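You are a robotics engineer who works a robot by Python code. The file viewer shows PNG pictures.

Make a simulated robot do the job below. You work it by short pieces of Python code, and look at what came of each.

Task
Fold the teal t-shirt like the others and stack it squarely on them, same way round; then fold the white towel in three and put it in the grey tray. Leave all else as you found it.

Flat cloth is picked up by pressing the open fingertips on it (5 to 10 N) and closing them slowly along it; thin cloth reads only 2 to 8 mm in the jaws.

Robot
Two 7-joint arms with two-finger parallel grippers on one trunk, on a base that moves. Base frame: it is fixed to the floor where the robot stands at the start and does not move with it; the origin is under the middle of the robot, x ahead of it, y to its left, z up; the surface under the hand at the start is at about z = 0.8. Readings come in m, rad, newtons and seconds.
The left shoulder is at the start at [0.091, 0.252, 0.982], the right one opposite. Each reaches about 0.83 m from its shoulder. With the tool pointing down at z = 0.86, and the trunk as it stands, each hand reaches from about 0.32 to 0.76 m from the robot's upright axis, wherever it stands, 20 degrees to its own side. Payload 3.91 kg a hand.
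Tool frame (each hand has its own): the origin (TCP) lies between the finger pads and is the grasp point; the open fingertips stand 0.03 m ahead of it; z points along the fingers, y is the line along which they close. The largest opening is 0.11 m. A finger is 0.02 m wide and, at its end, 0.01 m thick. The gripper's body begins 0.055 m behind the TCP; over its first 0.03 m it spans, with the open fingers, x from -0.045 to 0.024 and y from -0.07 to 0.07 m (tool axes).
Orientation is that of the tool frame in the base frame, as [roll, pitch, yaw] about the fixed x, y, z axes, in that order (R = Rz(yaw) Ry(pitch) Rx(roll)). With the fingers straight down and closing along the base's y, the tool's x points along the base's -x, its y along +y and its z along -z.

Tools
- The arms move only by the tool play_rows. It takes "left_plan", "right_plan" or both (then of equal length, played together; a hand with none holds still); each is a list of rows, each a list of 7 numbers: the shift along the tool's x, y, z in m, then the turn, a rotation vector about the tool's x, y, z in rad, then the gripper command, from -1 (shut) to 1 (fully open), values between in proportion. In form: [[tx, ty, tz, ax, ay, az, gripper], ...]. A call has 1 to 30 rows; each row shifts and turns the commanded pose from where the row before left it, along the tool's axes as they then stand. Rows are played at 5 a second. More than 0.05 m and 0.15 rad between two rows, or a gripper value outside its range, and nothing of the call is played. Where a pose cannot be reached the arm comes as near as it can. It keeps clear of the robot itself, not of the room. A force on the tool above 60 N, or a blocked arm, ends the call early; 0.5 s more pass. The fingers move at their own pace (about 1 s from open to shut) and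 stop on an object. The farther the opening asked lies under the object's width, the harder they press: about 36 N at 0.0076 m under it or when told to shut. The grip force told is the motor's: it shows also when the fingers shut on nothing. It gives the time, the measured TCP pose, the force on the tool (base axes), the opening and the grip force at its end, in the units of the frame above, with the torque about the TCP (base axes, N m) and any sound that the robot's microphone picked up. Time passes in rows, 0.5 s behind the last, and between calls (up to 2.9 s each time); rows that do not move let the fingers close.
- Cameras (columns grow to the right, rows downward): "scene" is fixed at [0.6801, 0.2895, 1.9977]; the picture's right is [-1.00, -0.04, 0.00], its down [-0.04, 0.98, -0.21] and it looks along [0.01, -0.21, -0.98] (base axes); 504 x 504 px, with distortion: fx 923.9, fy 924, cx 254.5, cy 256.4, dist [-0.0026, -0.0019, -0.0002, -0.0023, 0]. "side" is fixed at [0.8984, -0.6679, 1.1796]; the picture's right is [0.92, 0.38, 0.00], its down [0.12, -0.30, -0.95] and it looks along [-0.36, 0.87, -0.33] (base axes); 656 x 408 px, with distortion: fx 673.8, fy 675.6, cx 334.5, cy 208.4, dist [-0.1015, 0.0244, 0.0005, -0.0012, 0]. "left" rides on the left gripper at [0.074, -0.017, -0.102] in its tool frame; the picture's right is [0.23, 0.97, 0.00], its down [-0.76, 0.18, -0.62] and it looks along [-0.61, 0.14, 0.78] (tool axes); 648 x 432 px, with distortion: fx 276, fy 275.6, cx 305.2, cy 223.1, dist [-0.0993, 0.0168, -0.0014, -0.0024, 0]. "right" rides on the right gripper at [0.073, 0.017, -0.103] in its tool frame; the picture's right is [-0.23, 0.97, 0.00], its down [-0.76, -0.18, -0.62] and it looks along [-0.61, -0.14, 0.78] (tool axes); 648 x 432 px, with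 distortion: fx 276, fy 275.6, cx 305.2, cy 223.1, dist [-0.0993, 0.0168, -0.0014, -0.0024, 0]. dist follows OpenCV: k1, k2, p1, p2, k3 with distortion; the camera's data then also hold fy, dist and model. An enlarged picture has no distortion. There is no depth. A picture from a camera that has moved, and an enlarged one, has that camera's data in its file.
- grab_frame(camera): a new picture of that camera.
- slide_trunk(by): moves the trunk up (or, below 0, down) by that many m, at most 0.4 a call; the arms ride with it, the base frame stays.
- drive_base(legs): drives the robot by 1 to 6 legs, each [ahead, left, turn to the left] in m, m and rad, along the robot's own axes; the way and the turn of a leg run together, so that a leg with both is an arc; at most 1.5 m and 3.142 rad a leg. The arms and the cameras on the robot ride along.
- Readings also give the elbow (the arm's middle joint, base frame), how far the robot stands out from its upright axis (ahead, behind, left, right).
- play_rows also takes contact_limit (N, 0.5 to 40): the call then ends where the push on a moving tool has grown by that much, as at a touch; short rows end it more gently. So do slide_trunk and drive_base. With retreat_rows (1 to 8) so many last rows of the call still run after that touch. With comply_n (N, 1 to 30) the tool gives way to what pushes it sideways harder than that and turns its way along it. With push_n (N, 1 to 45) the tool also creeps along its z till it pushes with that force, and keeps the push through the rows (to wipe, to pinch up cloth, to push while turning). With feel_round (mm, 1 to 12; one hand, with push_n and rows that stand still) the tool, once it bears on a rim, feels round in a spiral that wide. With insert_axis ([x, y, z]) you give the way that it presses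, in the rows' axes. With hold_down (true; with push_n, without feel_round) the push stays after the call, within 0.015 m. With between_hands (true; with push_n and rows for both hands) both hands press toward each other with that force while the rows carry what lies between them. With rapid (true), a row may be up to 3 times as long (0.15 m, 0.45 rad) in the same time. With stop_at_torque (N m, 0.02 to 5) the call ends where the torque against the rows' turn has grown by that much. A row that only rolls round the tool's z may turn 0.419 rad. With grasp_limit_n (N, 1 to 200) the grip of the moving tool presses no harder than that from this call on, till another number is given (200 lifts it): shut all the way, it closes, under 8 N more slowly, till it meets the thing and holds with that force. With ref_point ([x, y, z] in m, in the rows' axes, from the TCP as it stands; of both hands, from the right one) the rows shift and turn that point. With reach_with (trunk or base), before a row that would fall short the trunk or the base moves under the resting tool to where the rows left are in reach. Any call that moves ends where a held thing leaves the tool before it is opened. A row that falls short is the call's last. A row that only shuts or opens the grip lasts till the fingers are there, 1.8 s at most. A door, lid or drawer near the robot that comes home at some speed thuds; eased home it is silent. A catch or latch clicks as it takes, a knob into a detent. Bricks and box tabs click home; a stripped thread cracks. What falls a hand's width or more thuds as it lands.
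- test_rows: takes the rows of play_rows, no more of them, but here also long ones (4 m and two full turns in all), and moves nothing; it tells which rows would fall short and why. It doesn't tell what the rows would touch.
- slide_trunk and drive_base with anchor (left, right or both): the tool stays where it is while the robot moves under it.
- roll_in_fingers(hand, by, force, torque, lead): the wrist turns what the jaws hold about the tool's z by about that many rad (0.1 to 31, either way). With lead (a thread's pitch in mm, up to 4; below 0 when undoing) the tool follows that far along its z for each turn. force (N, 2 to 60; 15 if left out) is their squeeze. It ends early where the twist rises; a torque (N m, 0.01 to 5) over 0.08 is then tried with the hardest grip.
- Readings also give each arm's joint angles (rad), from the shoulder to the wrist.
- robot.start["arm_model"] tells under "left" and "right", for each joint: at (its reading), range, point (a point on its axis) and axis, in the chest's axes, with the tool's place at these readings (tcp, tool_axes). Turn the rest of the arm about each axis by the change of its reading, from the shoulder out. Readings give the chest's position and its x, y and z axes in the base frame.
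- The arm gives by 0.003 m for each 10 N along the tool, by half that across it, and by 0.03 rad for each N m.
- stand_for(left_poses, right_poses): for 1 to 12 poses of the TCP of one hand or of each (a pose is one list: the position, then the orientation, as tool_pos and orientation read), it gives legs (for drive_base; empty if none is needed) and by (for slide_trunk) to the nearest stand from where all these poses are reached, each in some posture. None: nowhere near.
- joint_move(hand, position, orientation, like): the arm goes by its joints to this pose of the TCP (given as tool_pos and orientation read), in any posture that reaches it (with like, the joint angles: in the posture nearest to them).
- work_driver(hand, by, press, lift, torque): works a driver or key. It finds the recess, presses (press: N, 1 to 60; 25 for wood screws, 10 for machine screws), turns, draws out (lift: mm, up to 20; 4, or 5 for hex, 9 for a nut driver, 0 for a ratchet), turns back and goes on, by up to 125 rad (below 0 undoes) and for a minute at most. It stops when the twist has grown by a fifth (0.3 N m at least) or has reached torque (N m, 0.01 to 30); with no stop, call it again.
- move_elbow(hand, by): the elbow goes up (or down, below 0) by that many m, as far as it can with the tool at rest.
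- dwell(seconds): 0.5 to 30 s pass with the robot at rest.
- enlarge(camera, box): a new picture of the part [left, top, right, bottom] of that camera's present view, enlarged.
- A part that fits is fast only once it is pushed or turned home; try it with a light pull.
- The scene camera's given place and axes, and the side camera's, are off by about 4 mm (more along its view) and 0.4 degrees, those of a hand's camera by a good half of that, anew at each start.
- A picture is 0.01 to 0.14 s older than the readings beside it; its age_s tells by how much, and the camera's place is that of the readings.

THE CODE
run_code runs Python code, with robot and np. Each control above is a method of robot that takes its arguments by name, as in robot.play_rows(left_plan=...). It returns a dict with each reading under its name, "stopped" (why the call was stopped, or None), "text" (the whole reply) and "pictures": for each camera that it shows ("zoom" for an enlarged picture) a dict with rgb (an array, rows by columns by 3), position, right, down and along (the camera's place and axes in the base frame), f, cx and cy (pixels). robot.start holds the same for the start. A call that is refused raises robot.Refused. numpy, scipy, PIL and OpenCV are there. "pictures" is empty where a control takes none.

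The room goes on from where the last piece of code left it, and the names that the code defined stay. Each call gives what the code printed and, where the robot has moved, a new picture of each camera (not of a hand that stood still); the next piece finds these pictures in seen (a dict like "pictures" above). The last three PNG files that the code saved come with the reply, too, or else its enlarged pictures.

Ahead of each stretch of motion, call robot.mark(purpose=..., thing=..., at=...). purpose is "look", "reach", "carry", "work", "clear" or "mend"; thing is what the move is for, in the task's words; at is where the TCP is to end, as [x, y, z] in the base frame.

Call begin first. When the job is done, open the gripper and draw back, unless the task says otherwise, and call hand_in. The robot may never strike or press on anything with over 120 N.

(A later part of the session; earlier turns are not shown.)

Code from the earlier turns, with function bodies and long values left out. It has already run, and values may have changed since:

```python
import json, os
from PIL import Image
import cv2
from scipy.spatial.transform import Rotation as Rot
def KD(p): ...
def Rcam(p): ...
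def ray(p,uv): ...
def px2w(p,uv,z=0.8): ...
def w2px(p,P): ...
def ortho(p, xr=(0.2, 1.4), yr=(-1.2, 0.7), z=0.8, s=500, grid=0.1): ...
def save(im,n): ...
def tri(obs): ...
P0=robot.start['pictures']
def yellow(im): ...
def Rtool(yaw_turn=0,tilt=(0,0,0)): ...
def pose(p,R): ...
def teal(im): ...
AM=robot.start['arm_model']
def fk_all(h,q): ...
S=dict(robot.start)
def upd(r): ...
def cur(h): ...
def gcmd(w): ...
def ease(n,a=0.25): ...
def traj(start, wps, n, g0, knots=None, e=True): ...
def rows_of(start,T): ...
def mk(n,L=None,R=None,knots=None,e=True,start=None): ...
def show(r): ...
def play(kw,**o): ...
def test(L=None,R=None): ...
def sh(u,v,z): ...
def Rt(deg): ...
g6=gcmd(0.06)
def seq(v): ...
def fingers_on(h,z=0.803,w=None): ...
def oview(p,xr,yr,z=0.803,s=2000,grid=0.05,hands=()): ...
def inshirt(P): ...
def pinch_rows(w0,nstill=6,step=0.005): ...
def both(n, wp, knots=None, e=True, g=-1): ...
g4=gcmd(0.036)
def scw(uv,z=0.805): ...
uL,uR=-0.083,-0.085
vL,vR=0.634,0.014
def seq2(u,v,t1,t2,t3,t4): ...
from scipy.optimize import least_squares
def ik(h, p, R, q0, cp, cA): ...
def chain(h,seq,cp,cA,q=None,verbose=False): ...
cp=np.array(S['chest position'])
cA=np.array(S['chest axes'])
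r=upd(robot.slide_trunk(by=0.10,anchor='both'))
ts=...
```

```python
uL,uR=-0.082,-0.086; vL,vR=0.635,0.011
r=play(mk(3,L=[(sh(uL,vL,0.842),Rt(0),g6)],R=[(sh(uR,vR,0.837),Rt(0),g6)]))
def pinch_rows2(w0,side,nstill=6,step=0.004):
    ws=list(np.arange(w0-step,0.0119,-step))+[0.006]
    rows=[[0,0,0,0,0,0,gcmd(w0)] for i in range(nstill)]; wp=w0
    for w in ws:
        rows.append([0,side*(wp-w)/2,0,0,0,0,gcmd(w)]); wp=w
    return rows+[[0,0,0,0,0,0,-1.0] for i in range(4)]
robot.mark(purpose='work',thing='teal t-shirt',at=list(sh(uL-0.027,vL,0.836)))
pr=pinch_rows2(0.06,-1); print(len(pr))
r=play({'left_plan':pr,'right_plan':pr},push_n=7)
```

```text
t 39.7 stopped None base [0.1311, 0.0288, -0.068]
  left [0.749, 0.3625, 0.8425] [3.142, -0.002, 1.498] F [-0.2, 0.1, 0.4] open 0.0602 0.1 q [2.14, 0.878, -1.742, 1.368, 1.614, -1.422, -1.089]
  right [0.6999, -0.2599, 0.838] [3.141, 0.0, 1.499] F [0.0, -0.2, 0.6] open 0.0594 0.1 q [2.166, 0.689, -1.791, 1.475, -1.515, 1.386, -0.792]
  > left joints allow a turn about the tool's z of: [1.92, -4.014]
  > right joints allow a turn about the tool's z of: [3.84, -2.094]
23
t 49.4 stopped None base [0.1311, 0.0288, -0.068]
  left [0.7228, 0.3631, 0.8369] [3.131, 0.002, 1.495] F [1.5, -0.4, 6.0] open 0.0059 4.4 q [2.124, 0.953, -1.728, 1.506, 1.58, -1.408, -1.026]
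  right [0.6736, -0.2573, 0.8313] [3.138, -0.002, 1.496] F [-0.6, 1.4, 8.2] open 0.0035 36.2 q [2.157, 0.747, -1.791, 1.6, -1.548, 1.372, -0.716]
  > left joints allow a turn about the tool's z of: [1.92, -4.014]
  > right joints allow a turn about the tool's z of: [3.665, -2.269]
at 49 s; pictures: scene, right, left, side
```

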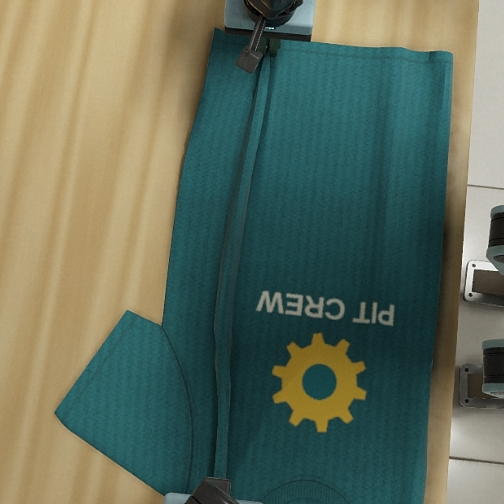

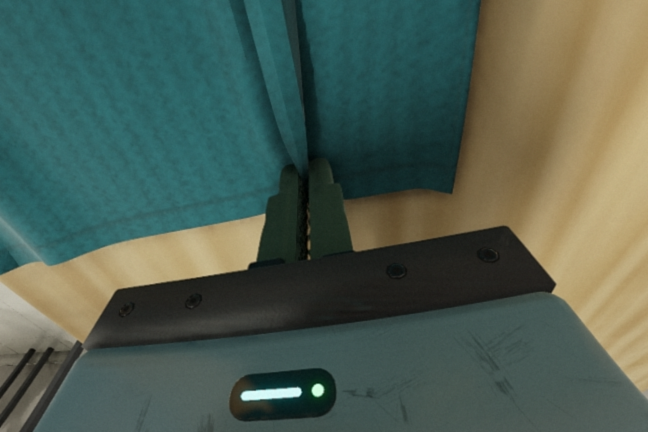

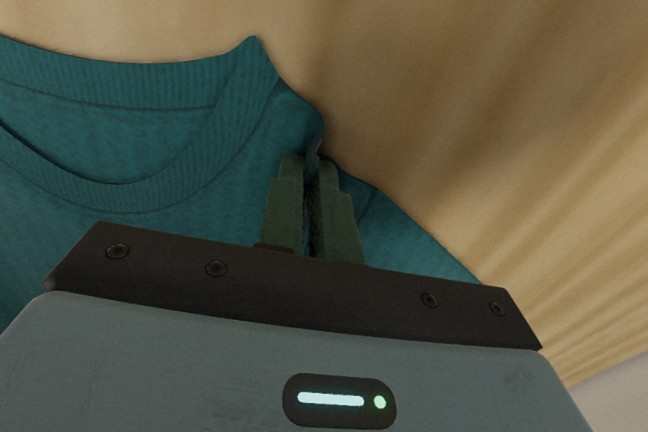

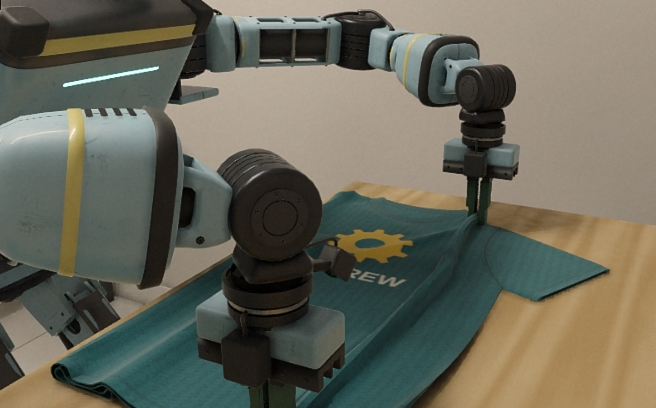

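```python
uL,uR=-0.108,-0.112; vL,vR=0.639,0.006
robot.mark(purpose='work',thing='teal t-shirt',at=list(sh(uL-0.21,vL,1.07)))
r=play(both(9,[(0,0.84,0),(-0.025,0.885,-3),(-0.065,0.935,-5)],knots=np.array([0,2,5.5,9])/9,e=False))
```

```text
t 51.7 stopped None base [0.131, 0.0288, -0.068]
  left [0.6583, 0.3734, 0.9357] [-3.046, 0.003, 1.503] F [0.3, -0.9, -0.1] open 0.0043 35.8 q [2.306, 1.086, -1.682, 1.709, 1.724, -1.691, -0.948]
  right [0.6085, -0.2589, 0.932] [-3.052, 0.0, 1.501] F [0.1, 0.8, -0.1] open 0.0035 35.9 q [2.332, 0.867, -1.723, 1.82, -1.361, 1.6, -0.628]
  > left joints allow a turn about the tool's z of: [1.92, -3.84]
  > right joints allow a turn about the tool's z of: [3.665, -2.269]
at 52 s; pictures: scene, right, left, side
```

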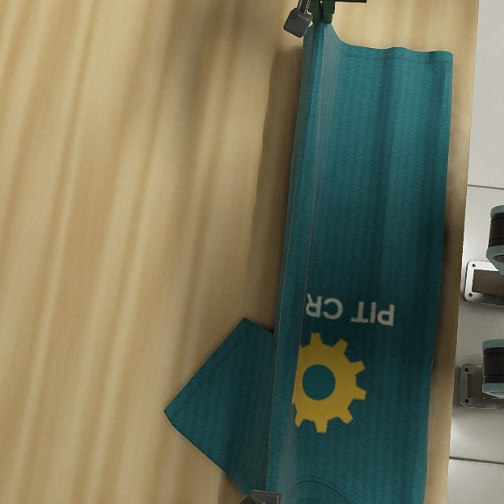

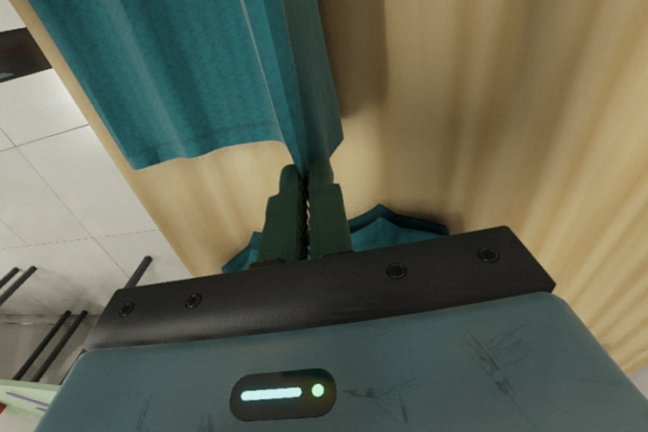

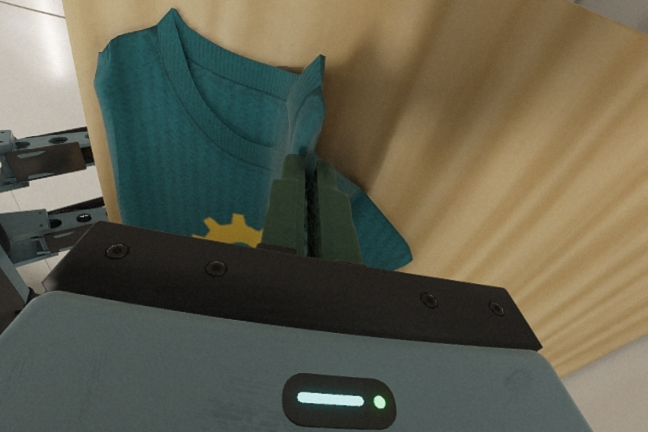

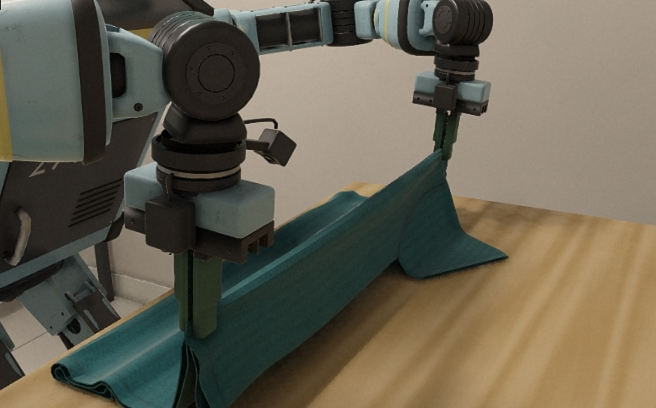

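```python
r=play(both(10,[(-0.125,0.998,-8),(-0.198,1.066,-10)]))
```

```text
t 55.4 stopped None base [0.1311, 0.0288, -0.068]
  left [0.526, 0.3826, 1.0698] [-2.969, 0.0, 1.499] F [0.3, -1.4, -0.5] open 0.0043 36.0 q [2.791, 1.271, -1.77, 2.011, 2.08, -2.007, -0.745]
  right [0.4759, -0.2488, 1.0667] [-2.971, 0.0, 1.501] F [-0.2, 0.7, -0.3] open 0.0035 36.4 q [2.62, 1.007, -1.569, 2.119, -0.948, 1.852, -0.367]
  > left joints allow a turn about the tool's z of: [2.269, -3.665]
  > right joints allow a turn about the tool's z of: [3.491, -2.618]
at 56 s; pictures: scene, right, left, side
```

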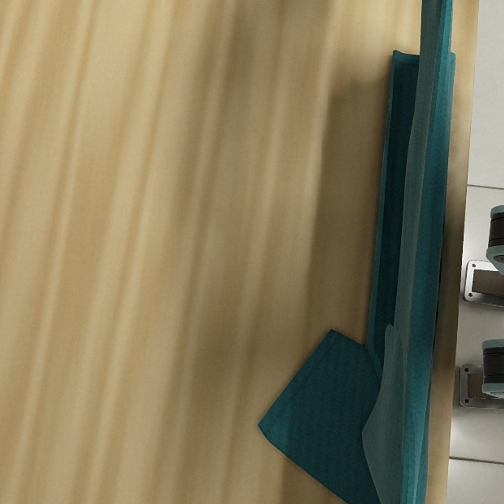

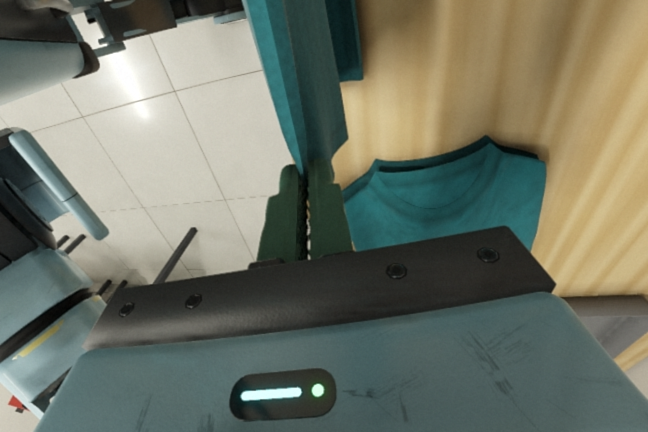

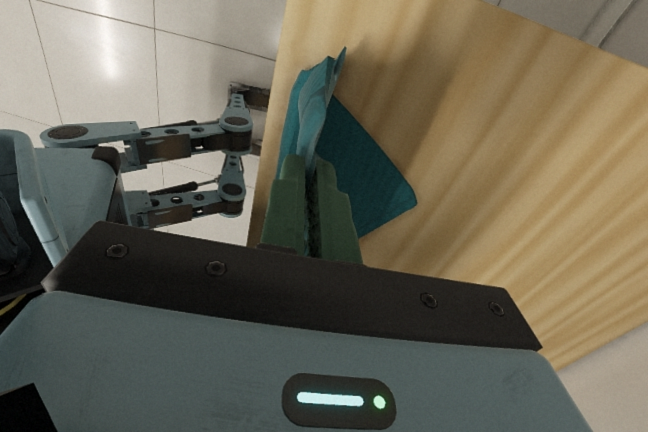

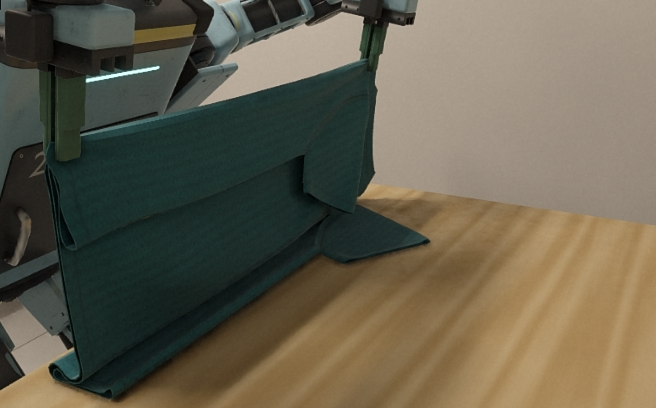

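```python
PT=dict(seen)
r=robot.enlarge(camera='side',box=[280,130,440,280]); zs=r['pictures']['zoom']; save(zs['rgb'],'zs')
r=robot.enlarge(camera='scene',box=[250,304,450,504]); zc=r['pictures']['zoom']; save(zc['rgb'],'zc')
X,res=tri([(seen['scene'],(363,432)),(seen['side'],(354,212))]); print(X,inshirt(X[None]),res)
X,res=tri([(seen['scene'],(259,426)),(seen['side'],(430,241))]); print(X,inshirt(X[None]),res)
save(oview(seen['right'],(0.38,0.8),(-0.6,-0.3),z=0.82,s=1800),'st')
```

```text
[0.54693036 0.25830076 0.83298772] [[-0.276   0.5168]] [array([-0.3,  0. ]), array([-0.2, -0. ])]
[0.67357464 0.25451291 0.80497996] [[-0.1494  0.5221]] [array([ 1.6, -0.4]), array([1.4, 0.1])]
at 57 s; pictures: zs.png, zc.png, st.png
```

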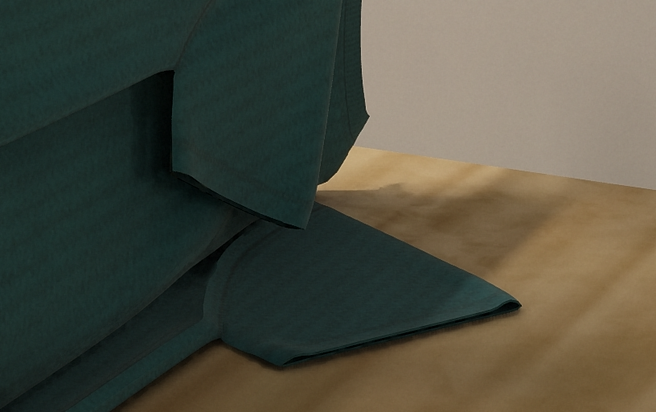

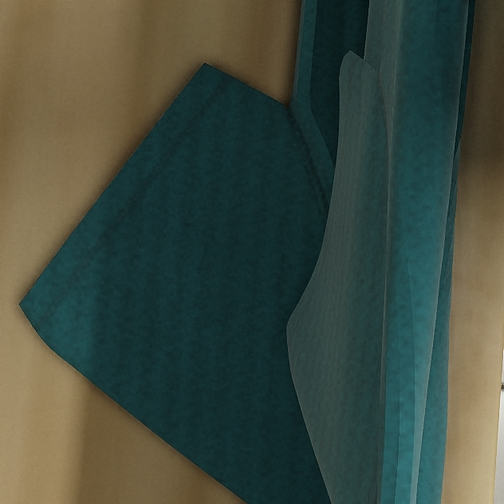

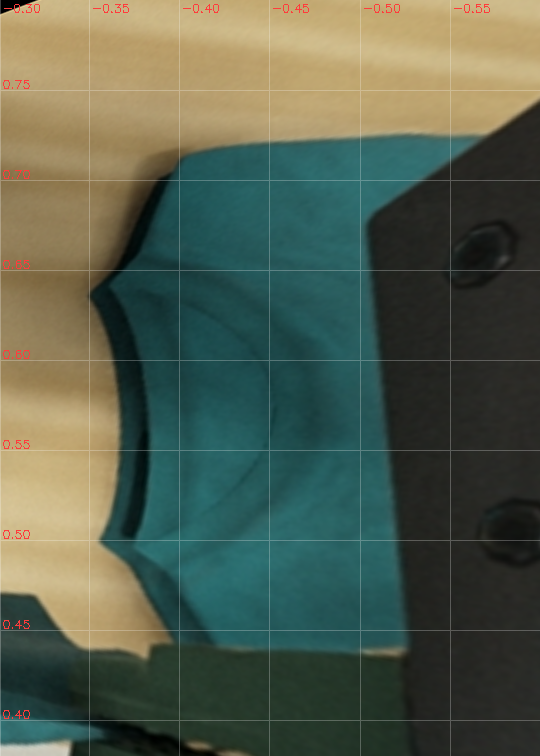

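```python
robot.mark(purpose='work',thing='teal t-shirt',at=list(sh(uL+0.01,vL,0.847)))
kw=both(9,[(-0.213,1.04,-8),(-0.18,1.026,-10),(-0.15,1.0,-12)],knots=np.array([0,3,6,9])/9,e=False)
t=robot.test_rows(**kw)['text']; print(t)
if 'every row' in t:
    r=play(kw)
    r=robot.enlarge(camera='side',box=[290,130,450,280]); zs=r['pictures']['zoom']; save(zs['rgb'],'zs')
```

```text
every row is in reach
t 59.1 stopped None base [0.131, 0.0288, -0.068]
  left [0.5736, 0.3785, 1.0036] [-2.932, 0.002, 1.496] F [0.1, -1.6, -0.4] open 0.0043 36.0 q [2.599, 1.204, -1.81, 1.915, 1.944, -1.871, -0.84]
  right [0.5245, -0.2518, 0.9994] [-2.93, 0.003, 1.501] F [-0.1, 0.9, -0.2] open 0.0035 35.6 q [2.466, 0.958, -1.656, 2.019, -1.117, 1.766, -0.478]
  > left joints allow a turn about the tool's z of: [2.094, -3.84]
  > right joints allow a turn about the tool's z of: [3.665, -2.618]
at 60 s; pictures: scene, right, left, side, zs.png
```

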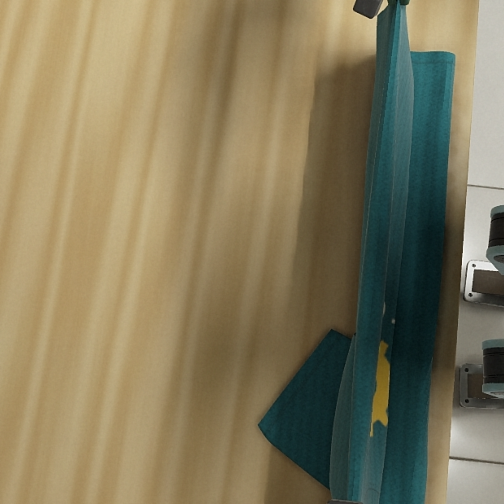

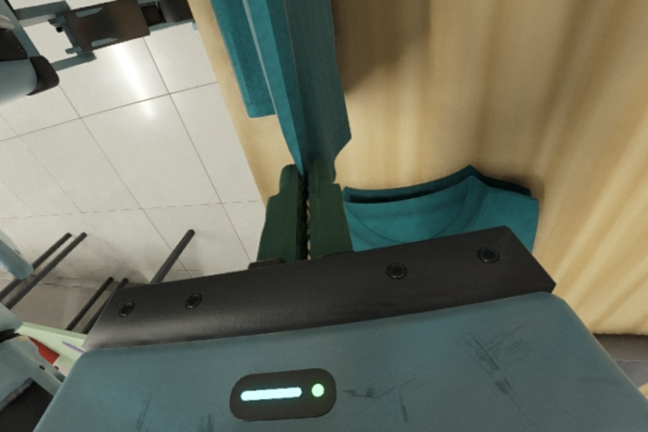

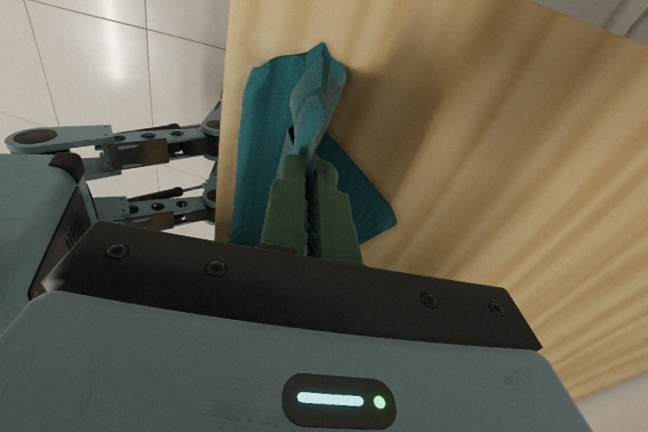

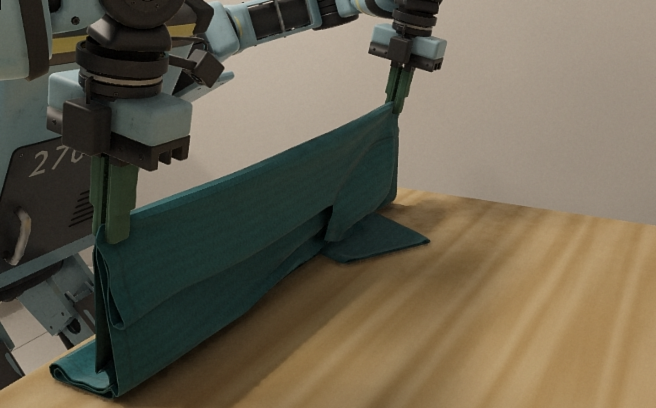

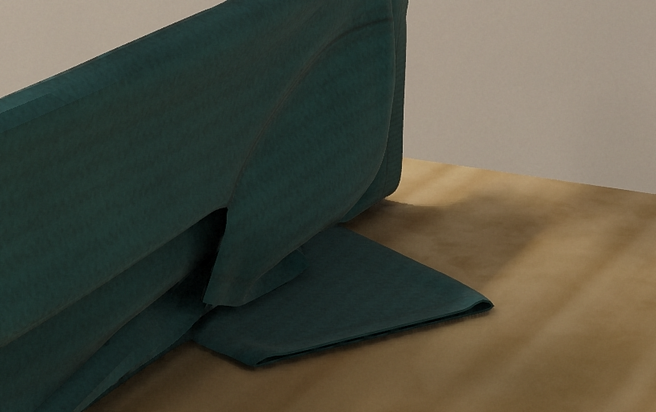

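```python
kw=both(14,[(-0.098,0.957,-16),(-0.042,0.90,-21),(-0.006,0.863,-25),(0.010,0.844,-25)])
t=robot.test_rows(**kw)['text']; print(t)
if 'every row' in t:
    r=play(kw)
```

```text
every row is in reach
t 63.2 stopped None base [0.1311, 0.0288, -0.068]
  left [0.7326, 0.3686, 0.8479] [-2.7, -0.007, 1.503] F [0.9, -2.1, -0.2] open 0.0041 36.8 q [2.162, 0.637, -1.897, 0.929, 1.89, -1.782, -1.307]
  right [0.6829, -0.264, 0.8437] [-2.702, 0.0, 1.494] F [-0.1, 1.1, 0.4] open 0.0035 36.2 q [2.112, 0.517, -1.772, 1.079, -1.244, 1.763, -1.007]
  > left joints allow a turn about the tool's z of: [1.571, -4.363]
  > right joints allow a turn about the tool's z of: [4.189, -1.92]
at 63 s; pictures: scene, right, left, side
```

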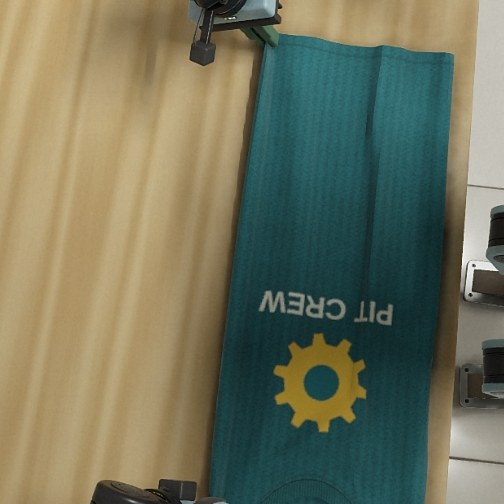

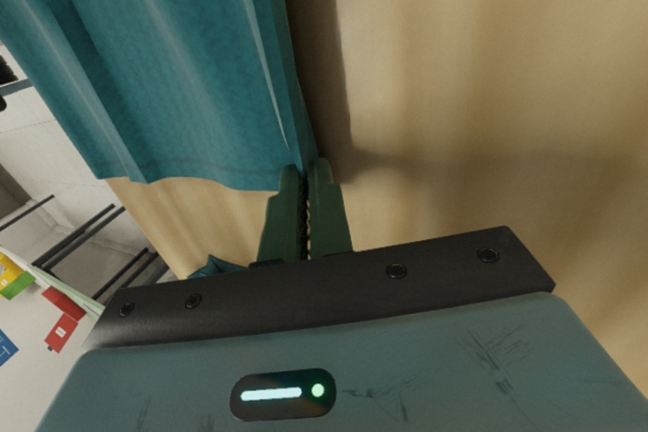

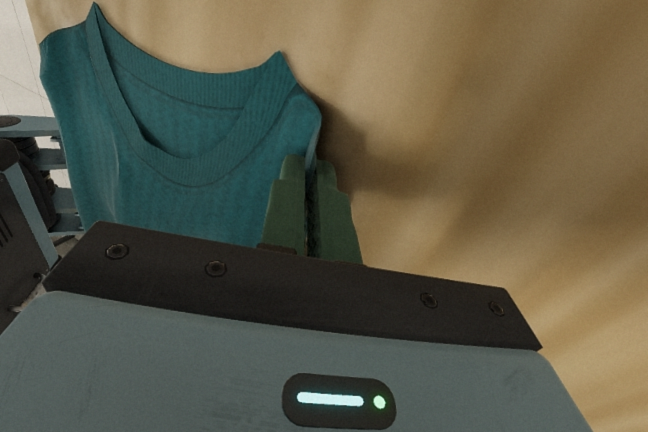

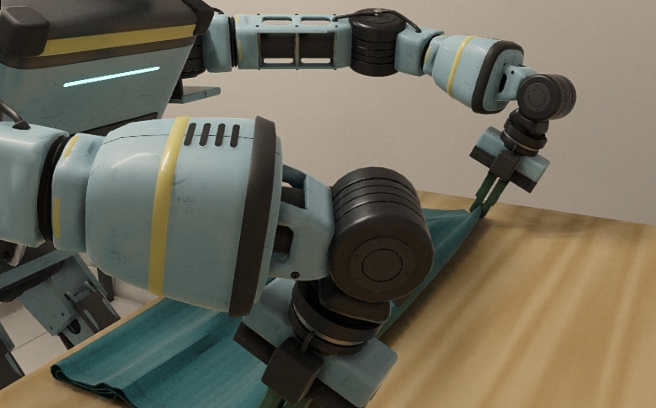

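```python
r=robot.enlarge(camera='side',box=[30,280,234,408]); save(r['pictures']['zoom']['rgb'],'zs')
r=robot.enlarge(camera='scene',box=[230,10,470,250]); save(r['pictures']['zoom']['rgb'],'zc')
sc=seen['scene']; m=teal(sc['rgb'])
rr=range(70,470,50)
a=inshirt(scw([(np.where(m[r,:465])[0].max()+.5,r) for r in rr],0.812)); b=inshirt(scw([(np.where(m[r,:465])[0].min()-.5,r) for r in rr],0.825))
print(a.tolist()); print(b.tolist())
```

```text
[[-0.3668, 0.0182], [-0.3675, 0.091], [-0.3682, 0.1621], [-0.3689, 0.2316], [-0.3697, 0.2994], [-0.3691, 0.3659], [-0.366, 0.4311], [-0.3668, 0.4945]]
[[-0.1053, 0.0533], [-0.1037, 0.1256], [-0.101, 0.1962], [-0.0996, 0.2651], [-0.0995, 0.3322], [-0.0994, 0.3978], [-0.0994, 0.4619], [-0.1006, 0.5244]]
at 64 s; pictures: zs.png, zc.png
```

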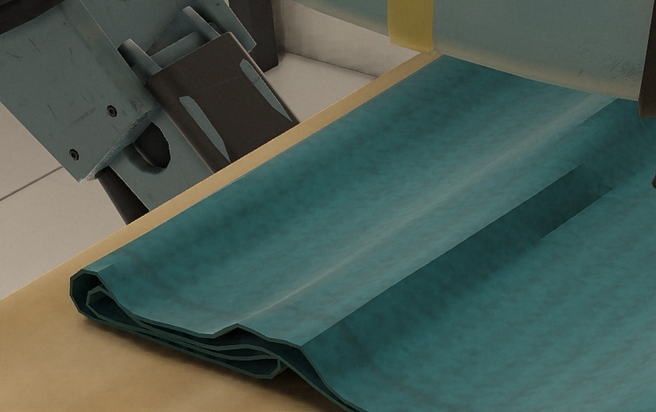

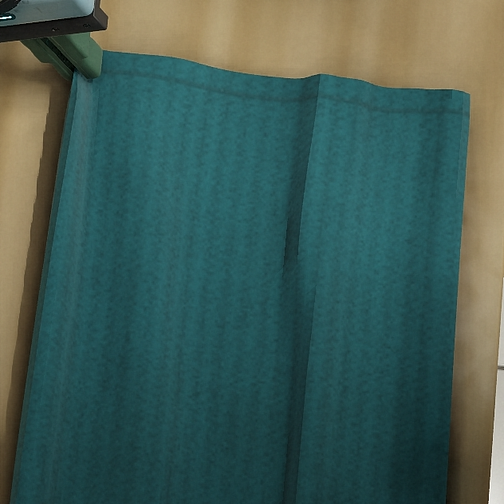

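```python
robot.mark(purpose='clear',thing='teal t-shirt',at=list(sh(-0.11,0.665,0.93)))
L=[(sh(uL+0.013,vL,0.848),Rt(-25),g4),(sh(uL+0.013,vL,0.848),Rt(-25),g4),(sh(uL+0.013,vL+0.03,0.866),Rt(-22),g4),(sh(uL,vL+0.025,0.93),Rt(-6),g6)]
R=[(sh(uR+0.013,vR,0.844),Rt(-25),g4),(sh(uR+0.013,vR,0.844),Rt(-25),g4),(sh(uR+0.013,vR-0.03,0.862),Rt(-22),g4),(sh(uR,vR-0.025,0.926),Rt(-6),g6)]
r=play(mk(12,L,R,knots=np.array([0,2,4,8,12])/12,e=False))
sc=seen['scene']; m=teal(sc['rgb'])
rr=range(70,470,50)
a=inshirt(scw([(np.where(m[r,:465])[0].max()+.5,r) for r in rr],0.812)); b=inshirt(scw([(np.where(m[r,:465])[0].min()-.5,r) for r in rr],0.812))
print(a.tolist()); print(b.tolist())
save(oview(sc,(0.36,0.86),(-0.34,0.40),z=0.81,s=1300),'a')
```

```text
t 66.4 stopped None base [0.131, 0.0288, -0.068]
  left [0.7253, 0.3933, 0.9297] [-3.039, 0.005, 1.494] F [0.2, -0.5, 0.2] open 0.0602 0.1 q [2.375, 0.92, -1.852, 1.358, 1.782, -1.623, -1.166]
  right [0.6723, -0.2876, 0.9262] [-3.037, 0.0, 1.504] F [-0.1, -0.5, 0.3] open 0.0605 0.0 q [2.3, 0.766, -1.735, 1.503, -1.368, 1.623, -0.848]
  > left joints allow a turn about the tool's z of: [1.745, -4.189]
  > right joints allow a turn about the tool's z of: [3.84, -2.094]
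[[-0.3668, 0.0182], [-0.3675, 0.091], [-0.3682, 0.1621], [-0.3689, 0.2316], [-0.3697, 0.2994], [-0.3691, 0.3659], [-0.366, 0.4311], [-0.3668, 0.4945]]
[[-0.1047, 0.0477], [-0.1032, 0.1207], [-0.1004, 0.1922], [-0.099, 0.2618], [-0.0989, 0.3296], [-0.0988, 0.396], [-0.0988, 0.4608], [-0.1001, 0.524]]
at 66 s; pictures: scene, right, left, side, a.png
```

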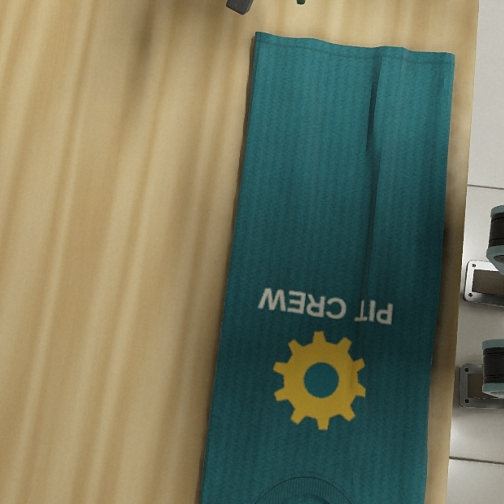

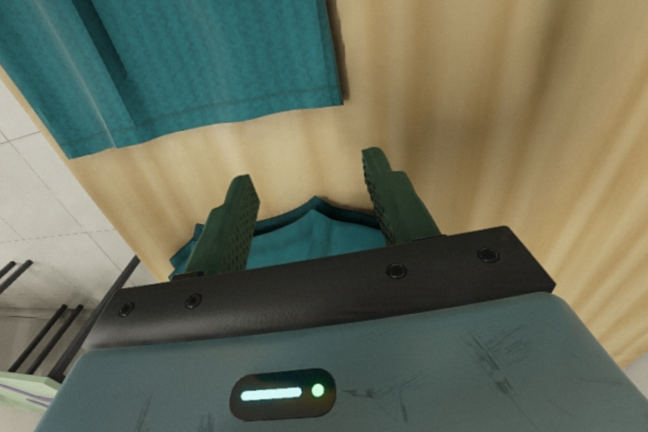

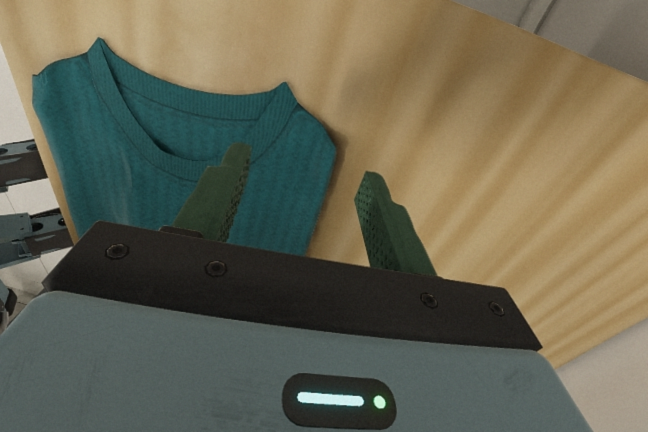

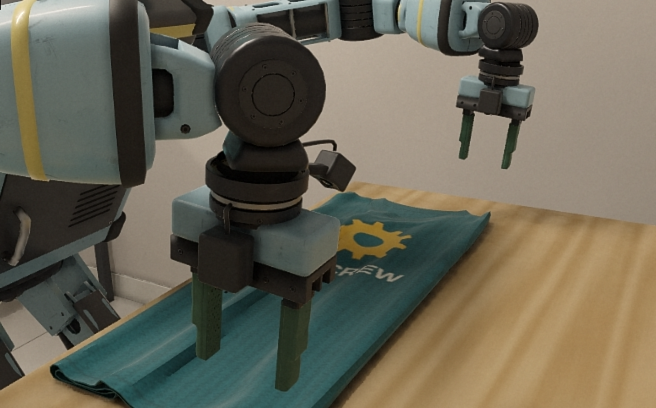

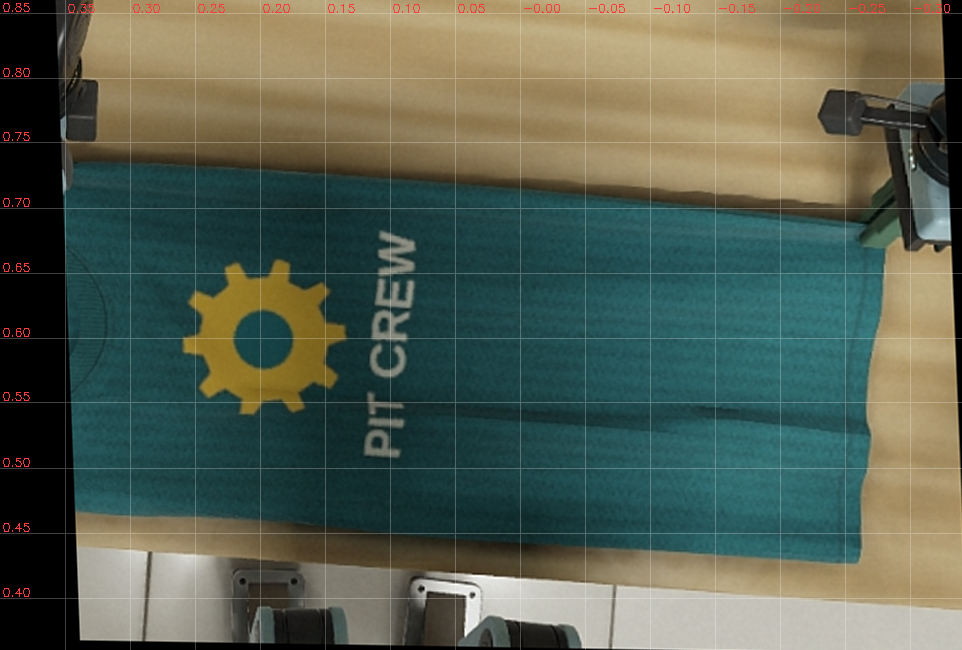

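```python
P2=dict(seen)
sc=seen['scene']; m=teal(sc['rgb'])
rr=range(70,504,50)
a=inshirt(scw([(np.where(m[r,:465])[0].max()+.5,r) for r in rr],0.812)); b=inshirt(scw([(np.where(m[r,:465])[0].min()-.5,r) for r in rr],0.812))
print(a.tolist()); print(b.tolist())
print('hem',inshirt(scw([(c,np.where(m[20:,c])[0].min()+19.5) for c in range(262,455,24)],0.81)).tolist())
print('gear, text bottom',inshirt(scw([(320,380),(262,288),(391,303)],0.812)).tolist())
print('left cam HPS, shoulder corners',inshirt(px2w(seen['left'],[(101,37),(287,82),(32,76),(331,133),(200,94)],0.81)).tolist())
print('right cam hem',inshirt(px2w(seen['right'],[(343,104),(70,158),(230,123)],0.806)).tolist())
save(oview(sc,(0.36,0.86),(-0.34,0.40),z=0.81,s=1300),'a')
r=robot.enlarge(camera='right',box=[150,150,420,300]); save(r['pictures']['zoom']['rgb'],'zr')
# stack features in three right-hand views
for name,o in {'top far HPS':[(P0['right'],(232,181)),(PT['right'],(491,143))],'top near HPS':[(P0['right'],(169,68)),(PT['right'],(380,171))],'low far':[(P0['right'],(238,177)),(PT['right'],(486,136)),(seen['right'],(317,196))],'low near':[(P0['right'],(184,64)),(PT['right'],(376,159))]}.items():
    print(name,tri(o))
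save(cv2.resize(P0['right']['rgb'][:290,:260],None,fx=3,fy=3,interpolation=cv2.INTER_CUBIC),'p0')
```

```text
[[-0.3682, 0.018], [-0.3675, 0.091], [-0.3669, 0.1623], [-0.3689, 0.2316], [-0.3697, 0.2994], [-0.3678, 0.366], [-0.3647, 0.4312], [-0.3655, 0.4946], [-0.3701, 0.5562]]
[[-0.0938, 0.049], [-0.0965, 0.1215], [-0.0964, 0.1926], [-0.095, 0.2622], [-0.0937, 0.3302], [-0.0937, 0.3965], [-0.0925, 0.4615], [-0.0925, 0.5249], [-0.0926, 0.5869]]
Traceback (most recent call last):
  File "code30", line 7, in <module>
    print('hem',inshirt(scw([(c,np.where(m[20:,c])[0].min()+19.5) for c in range(262,455,24)],0.81)).tolist())
                                ~~~~~~~~~~~~~~~~~~~~~~~~~^^
ValueError: zero-size array to reduction operation minimum which has no identity
at 66 s; pictures: none, as the robot has not moved
```

```python
print('hem',inshirt(scw([(c,np.where(m[20:,c])[0].min()+19.5) for c in range(262,450,23)],0.81)).tolist())
print('gear, text bottom',inshirt(scw([(320,380),(262,288),(391,303)],0.812)).tolist())
print('left cam HPS, shoulder corners',inshirt(px2w(seen['left'],[(101,37),(287,82),(32,76),(331,133),(200,94)],0.81)).tolist())
print('right cam hem',inshirt(px2w(seen['right'],[(343,104),(70,158),(230,123)],0.806)).tolist())
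save(oview(sc,(0.36,0.86),(-0.34,0.40),z=0.81,s=1300),'a')
save(cv2.resize(PT['right']['rgb'][100:330,320:648],None,fx=3,fy=3,interpolation=cv2.INTER_CUBIC),'pt')
for name,o in {'top far HPS':[(P0['right'],(232,181)),(PT['right'],(491,143))],'top near HPS':[(P0['right'],(169,68)),(PT['right'],(380,171))],'low far':[(P0['right'],(238,177)),(PT['right'],(486,136)),(seen['right'],(317,196))],'low near':[(P0['right'],(184,64)),(PT['right'],(376,159))]}.items():
    print(name,tri(o))
save(cv2.resize(P0['right']['rgb'][:290,:260],None,fx=3,fy=3,interpolation=cv2.INTER_CUBIC),'p0')
```

```text
hem [[-0.1007, -0.0086], [-0.133, -0.0062], [-0.1648, -0.0083], [-0.1971, -0.0045], [-0.2293, -0.0021], [-0.2609, -0.0057], [-0.2926, -0.0093], [-0.3248, -0.0055], [-0.3565, -0.0075]]
gear, text bottom [[-0.2265, 0.4594], [-0.1399, 0.3491], [-0.3087, 0.3502]]
left cam HPS, shoulder corners [[-0.2883, 0.6943], [-0.1412, 0.6923], [-0.3619, 0.652], [-0.0988, 0.6628], [-0.2081, 0.6678]]
right cam hem [[-0.0922, -0.0091], [-0.3712, -0.0017], [-0.1866, -0.0059]]
top far HPS (array([ 0.64896204, -0.37015128,  0.80179381]), [array([-0.5,  1. ]), array([-0.9, -0.8])])
top near HPS (array([ 0.49981718, -0.38231142,  0.80483764]), [array([-0.4,  2.6]), array([-1.7, -0.9])])
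low far (array([ 0.64647975, -0.36270304,  0.7956747 ]), [array([-1.3,  0.1]), array([ 1. , -0.7]), array([-0.8, -0.9])])
low near (array([ 0.49891848, -0.36205193,  0.80779893]), [array([-0.2,  0.6]), array([-0.4, -0.3])])
at 66 s; pictures: a.png, pt.png, p0.png
```

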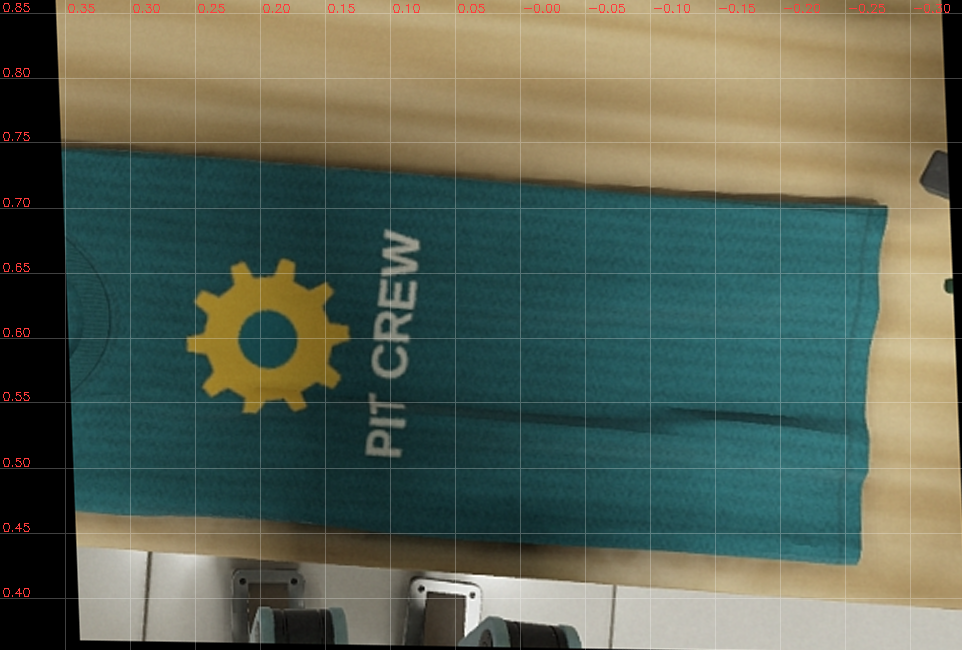

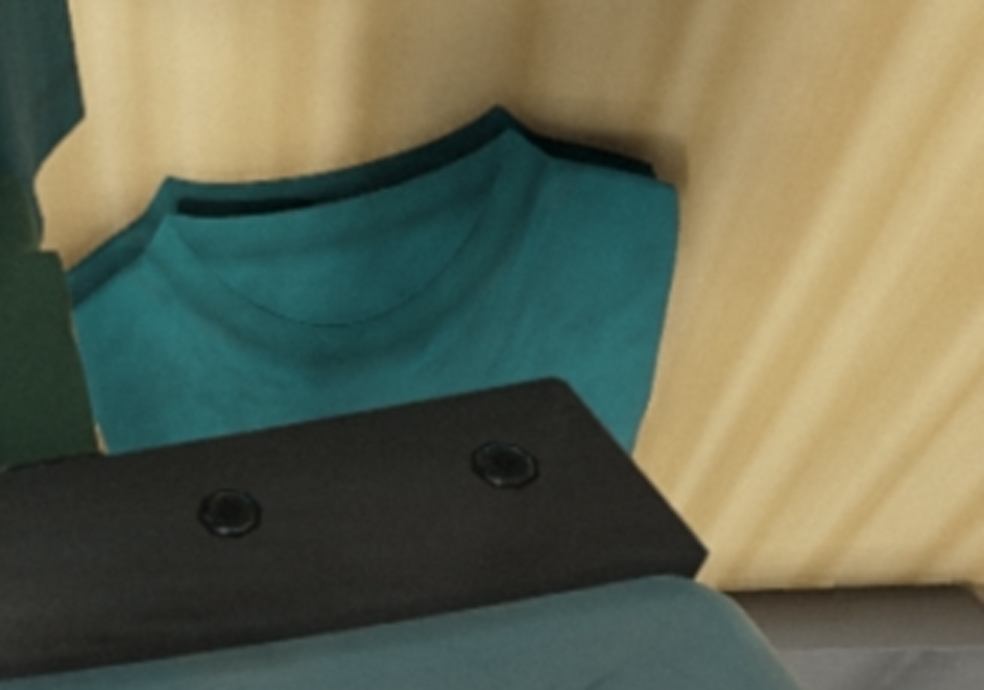

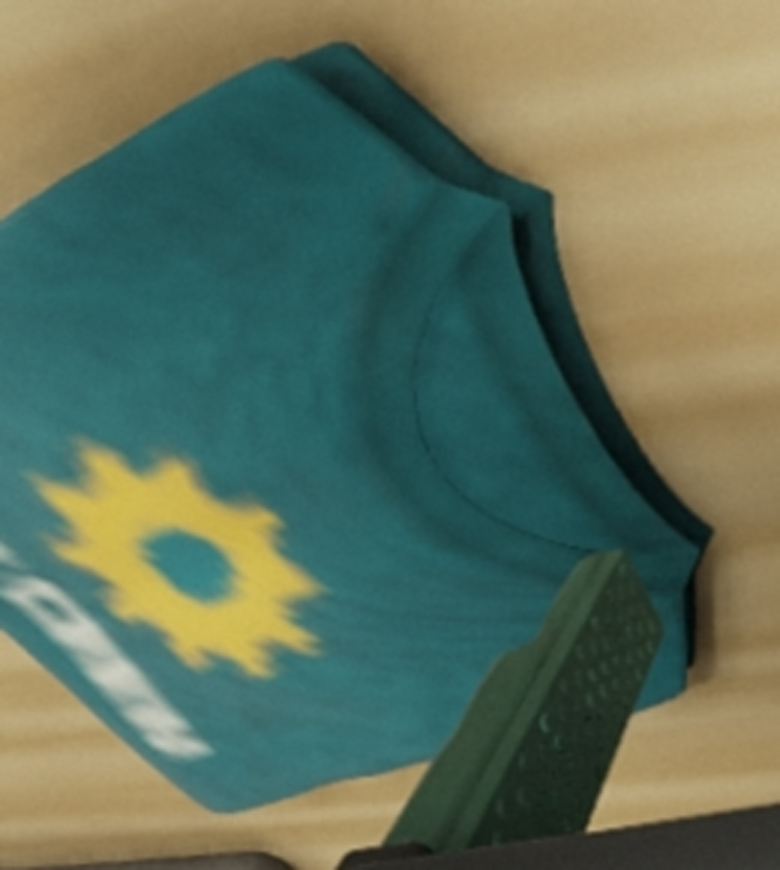

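```python
fs=sorted(os.listdir('pics')); print(len(fs),fs[:80])
f=[x for x in fs if 'right' in x][-1]
im=Image.open('pics/'+f); print(f,im.info)
```

```text
194 ['000_left.json', '000_left.png', '000_right.json', '000_right.png', '000_scene.json', '000_scene.png', '000_side.json', '000_side.png', '001_left.json', '001_left.png', '001_right.json', '001_right.png', '001_scene.json', '001_scene.png', '001_side.json', '001_side.png', '002_zoom.json', '002_zoom.png', '003_zoom.json', '003_zoom.png', '004_zoom.json', '004_zoom.png', '007_left.json', '007_left.png', '007_right.json', '007_right.png', '007_scene.json', '007_scene.png', '007_side.json', '007_side.png', '008_zoom.json', '008_zoom.png', '010_left.json', '010_left.png', '010_right.json', '010_right.png', '010_scene.json', '010_scene.png', '010_side.json', '010_side.png', '012_left.json', '012_left.png', '012_right.json', '012_right.png', '012_scene.json', '012_scene.png', '012_side.json', '012_side.png', '015_left.json', '015_left.png', '015_right.json', '015_right.png', '015_scene.json', '015_scene.png', '015_side.json', '015_side.png', '017_left.json', '017_left.png', '017_right.json', '017_right.png', '017_scene.json', '017_scene.png', '017_side.json', '017_side.png', '019_left.json', '019_left.png', '019_right.json', '019_right.png', '019_scene.json', '019_scene.png', '019_side.json', '019_side.png', '020_zoom.json', '020_zoom.png', '021_zoom.json', '021_zoom.png', '022_zoom.json', '022_zoom.png', '024_left.json', '024_left.png']
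064_right.png {}
at 66 s; pictures: none, as the robot has not moved
```

```python
def loadpic(n):
    d=json.load(open('pics/%s.json'%n)); return d
print(loadpic('064_right'))
rs=[x[:-4] for x in fs if x.endswith('_right.png')]
print(rs)
```

```text
{'position': [0.7045, -0.2171, 1.0267], 'right': [0.9507, -0.2928, -0.1021], 'down': [-0.1634, -0.7528, 0.6377], 'along': [-0.2636, -0.5895, -0.7635], 'f': 276.0, 'cx': 305.2, 'cy': 223.1, 'fy': 275.6, 'dist': [-0.0993, 0.0168, -0.0014, -0.0024, 0], 'model': 'radial', 'age_s': 0.044}
['000_right', '001_right', '007_right', '010_right', '012_right', '015_right', '017_right', '019_right', '024_right', '027_right', '029_right', '034_right', '038_right', '040_right', '044_right', '047_right', '049_right', '051_right', '057_right', '060_right', '064_right']
at 66 s; pictures: none, as the robot has not moved
```

```python
def loadpic(n):
    d=json.load(open('pics/%s.json'%n)); d={k:(np.array(v) if isinstance(v,list) else v) for k,v in d.items()}; d['rgb']=np.array(Image.open('pics/%s.png'%n).convert('RGB')); return d
names=['000_right','019_right','024_right','029_right','051_right','057_right','064_right','049_right']
PP={n:loadpic(n) for n in names}
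for n in names: print(n,PP[n]['position'])
for z in (0.81,0.825):
    t=[ortho(PP[n],(0.38,0.78),(-0.6,-0.3),z,1000,0.05) for n in names]
    save(np.vstack([np.hstack(t[:4]),np.hstack(t[4:])]),'m%d'%(z*1000))
```

```text
000_right [ 0.4876 -0.2295  1.1316]
019_right [ 0.6523 -0.1804  1.1671]
024_right [ 0.4995 -0.1702  1.0507]
029_right [ 0.4629 -0.1981  1.0208]
051_right [ 0.5154 -0.1789  1.1649]
057_right [ 0.5675 -0.1822  1.0965]
064_right [ 0.7045 -0.2171  1.0267]
049_right [ 0.6394 -0.1884  1.0333]
at 66 s; pictures: m810.png, m825.png
```

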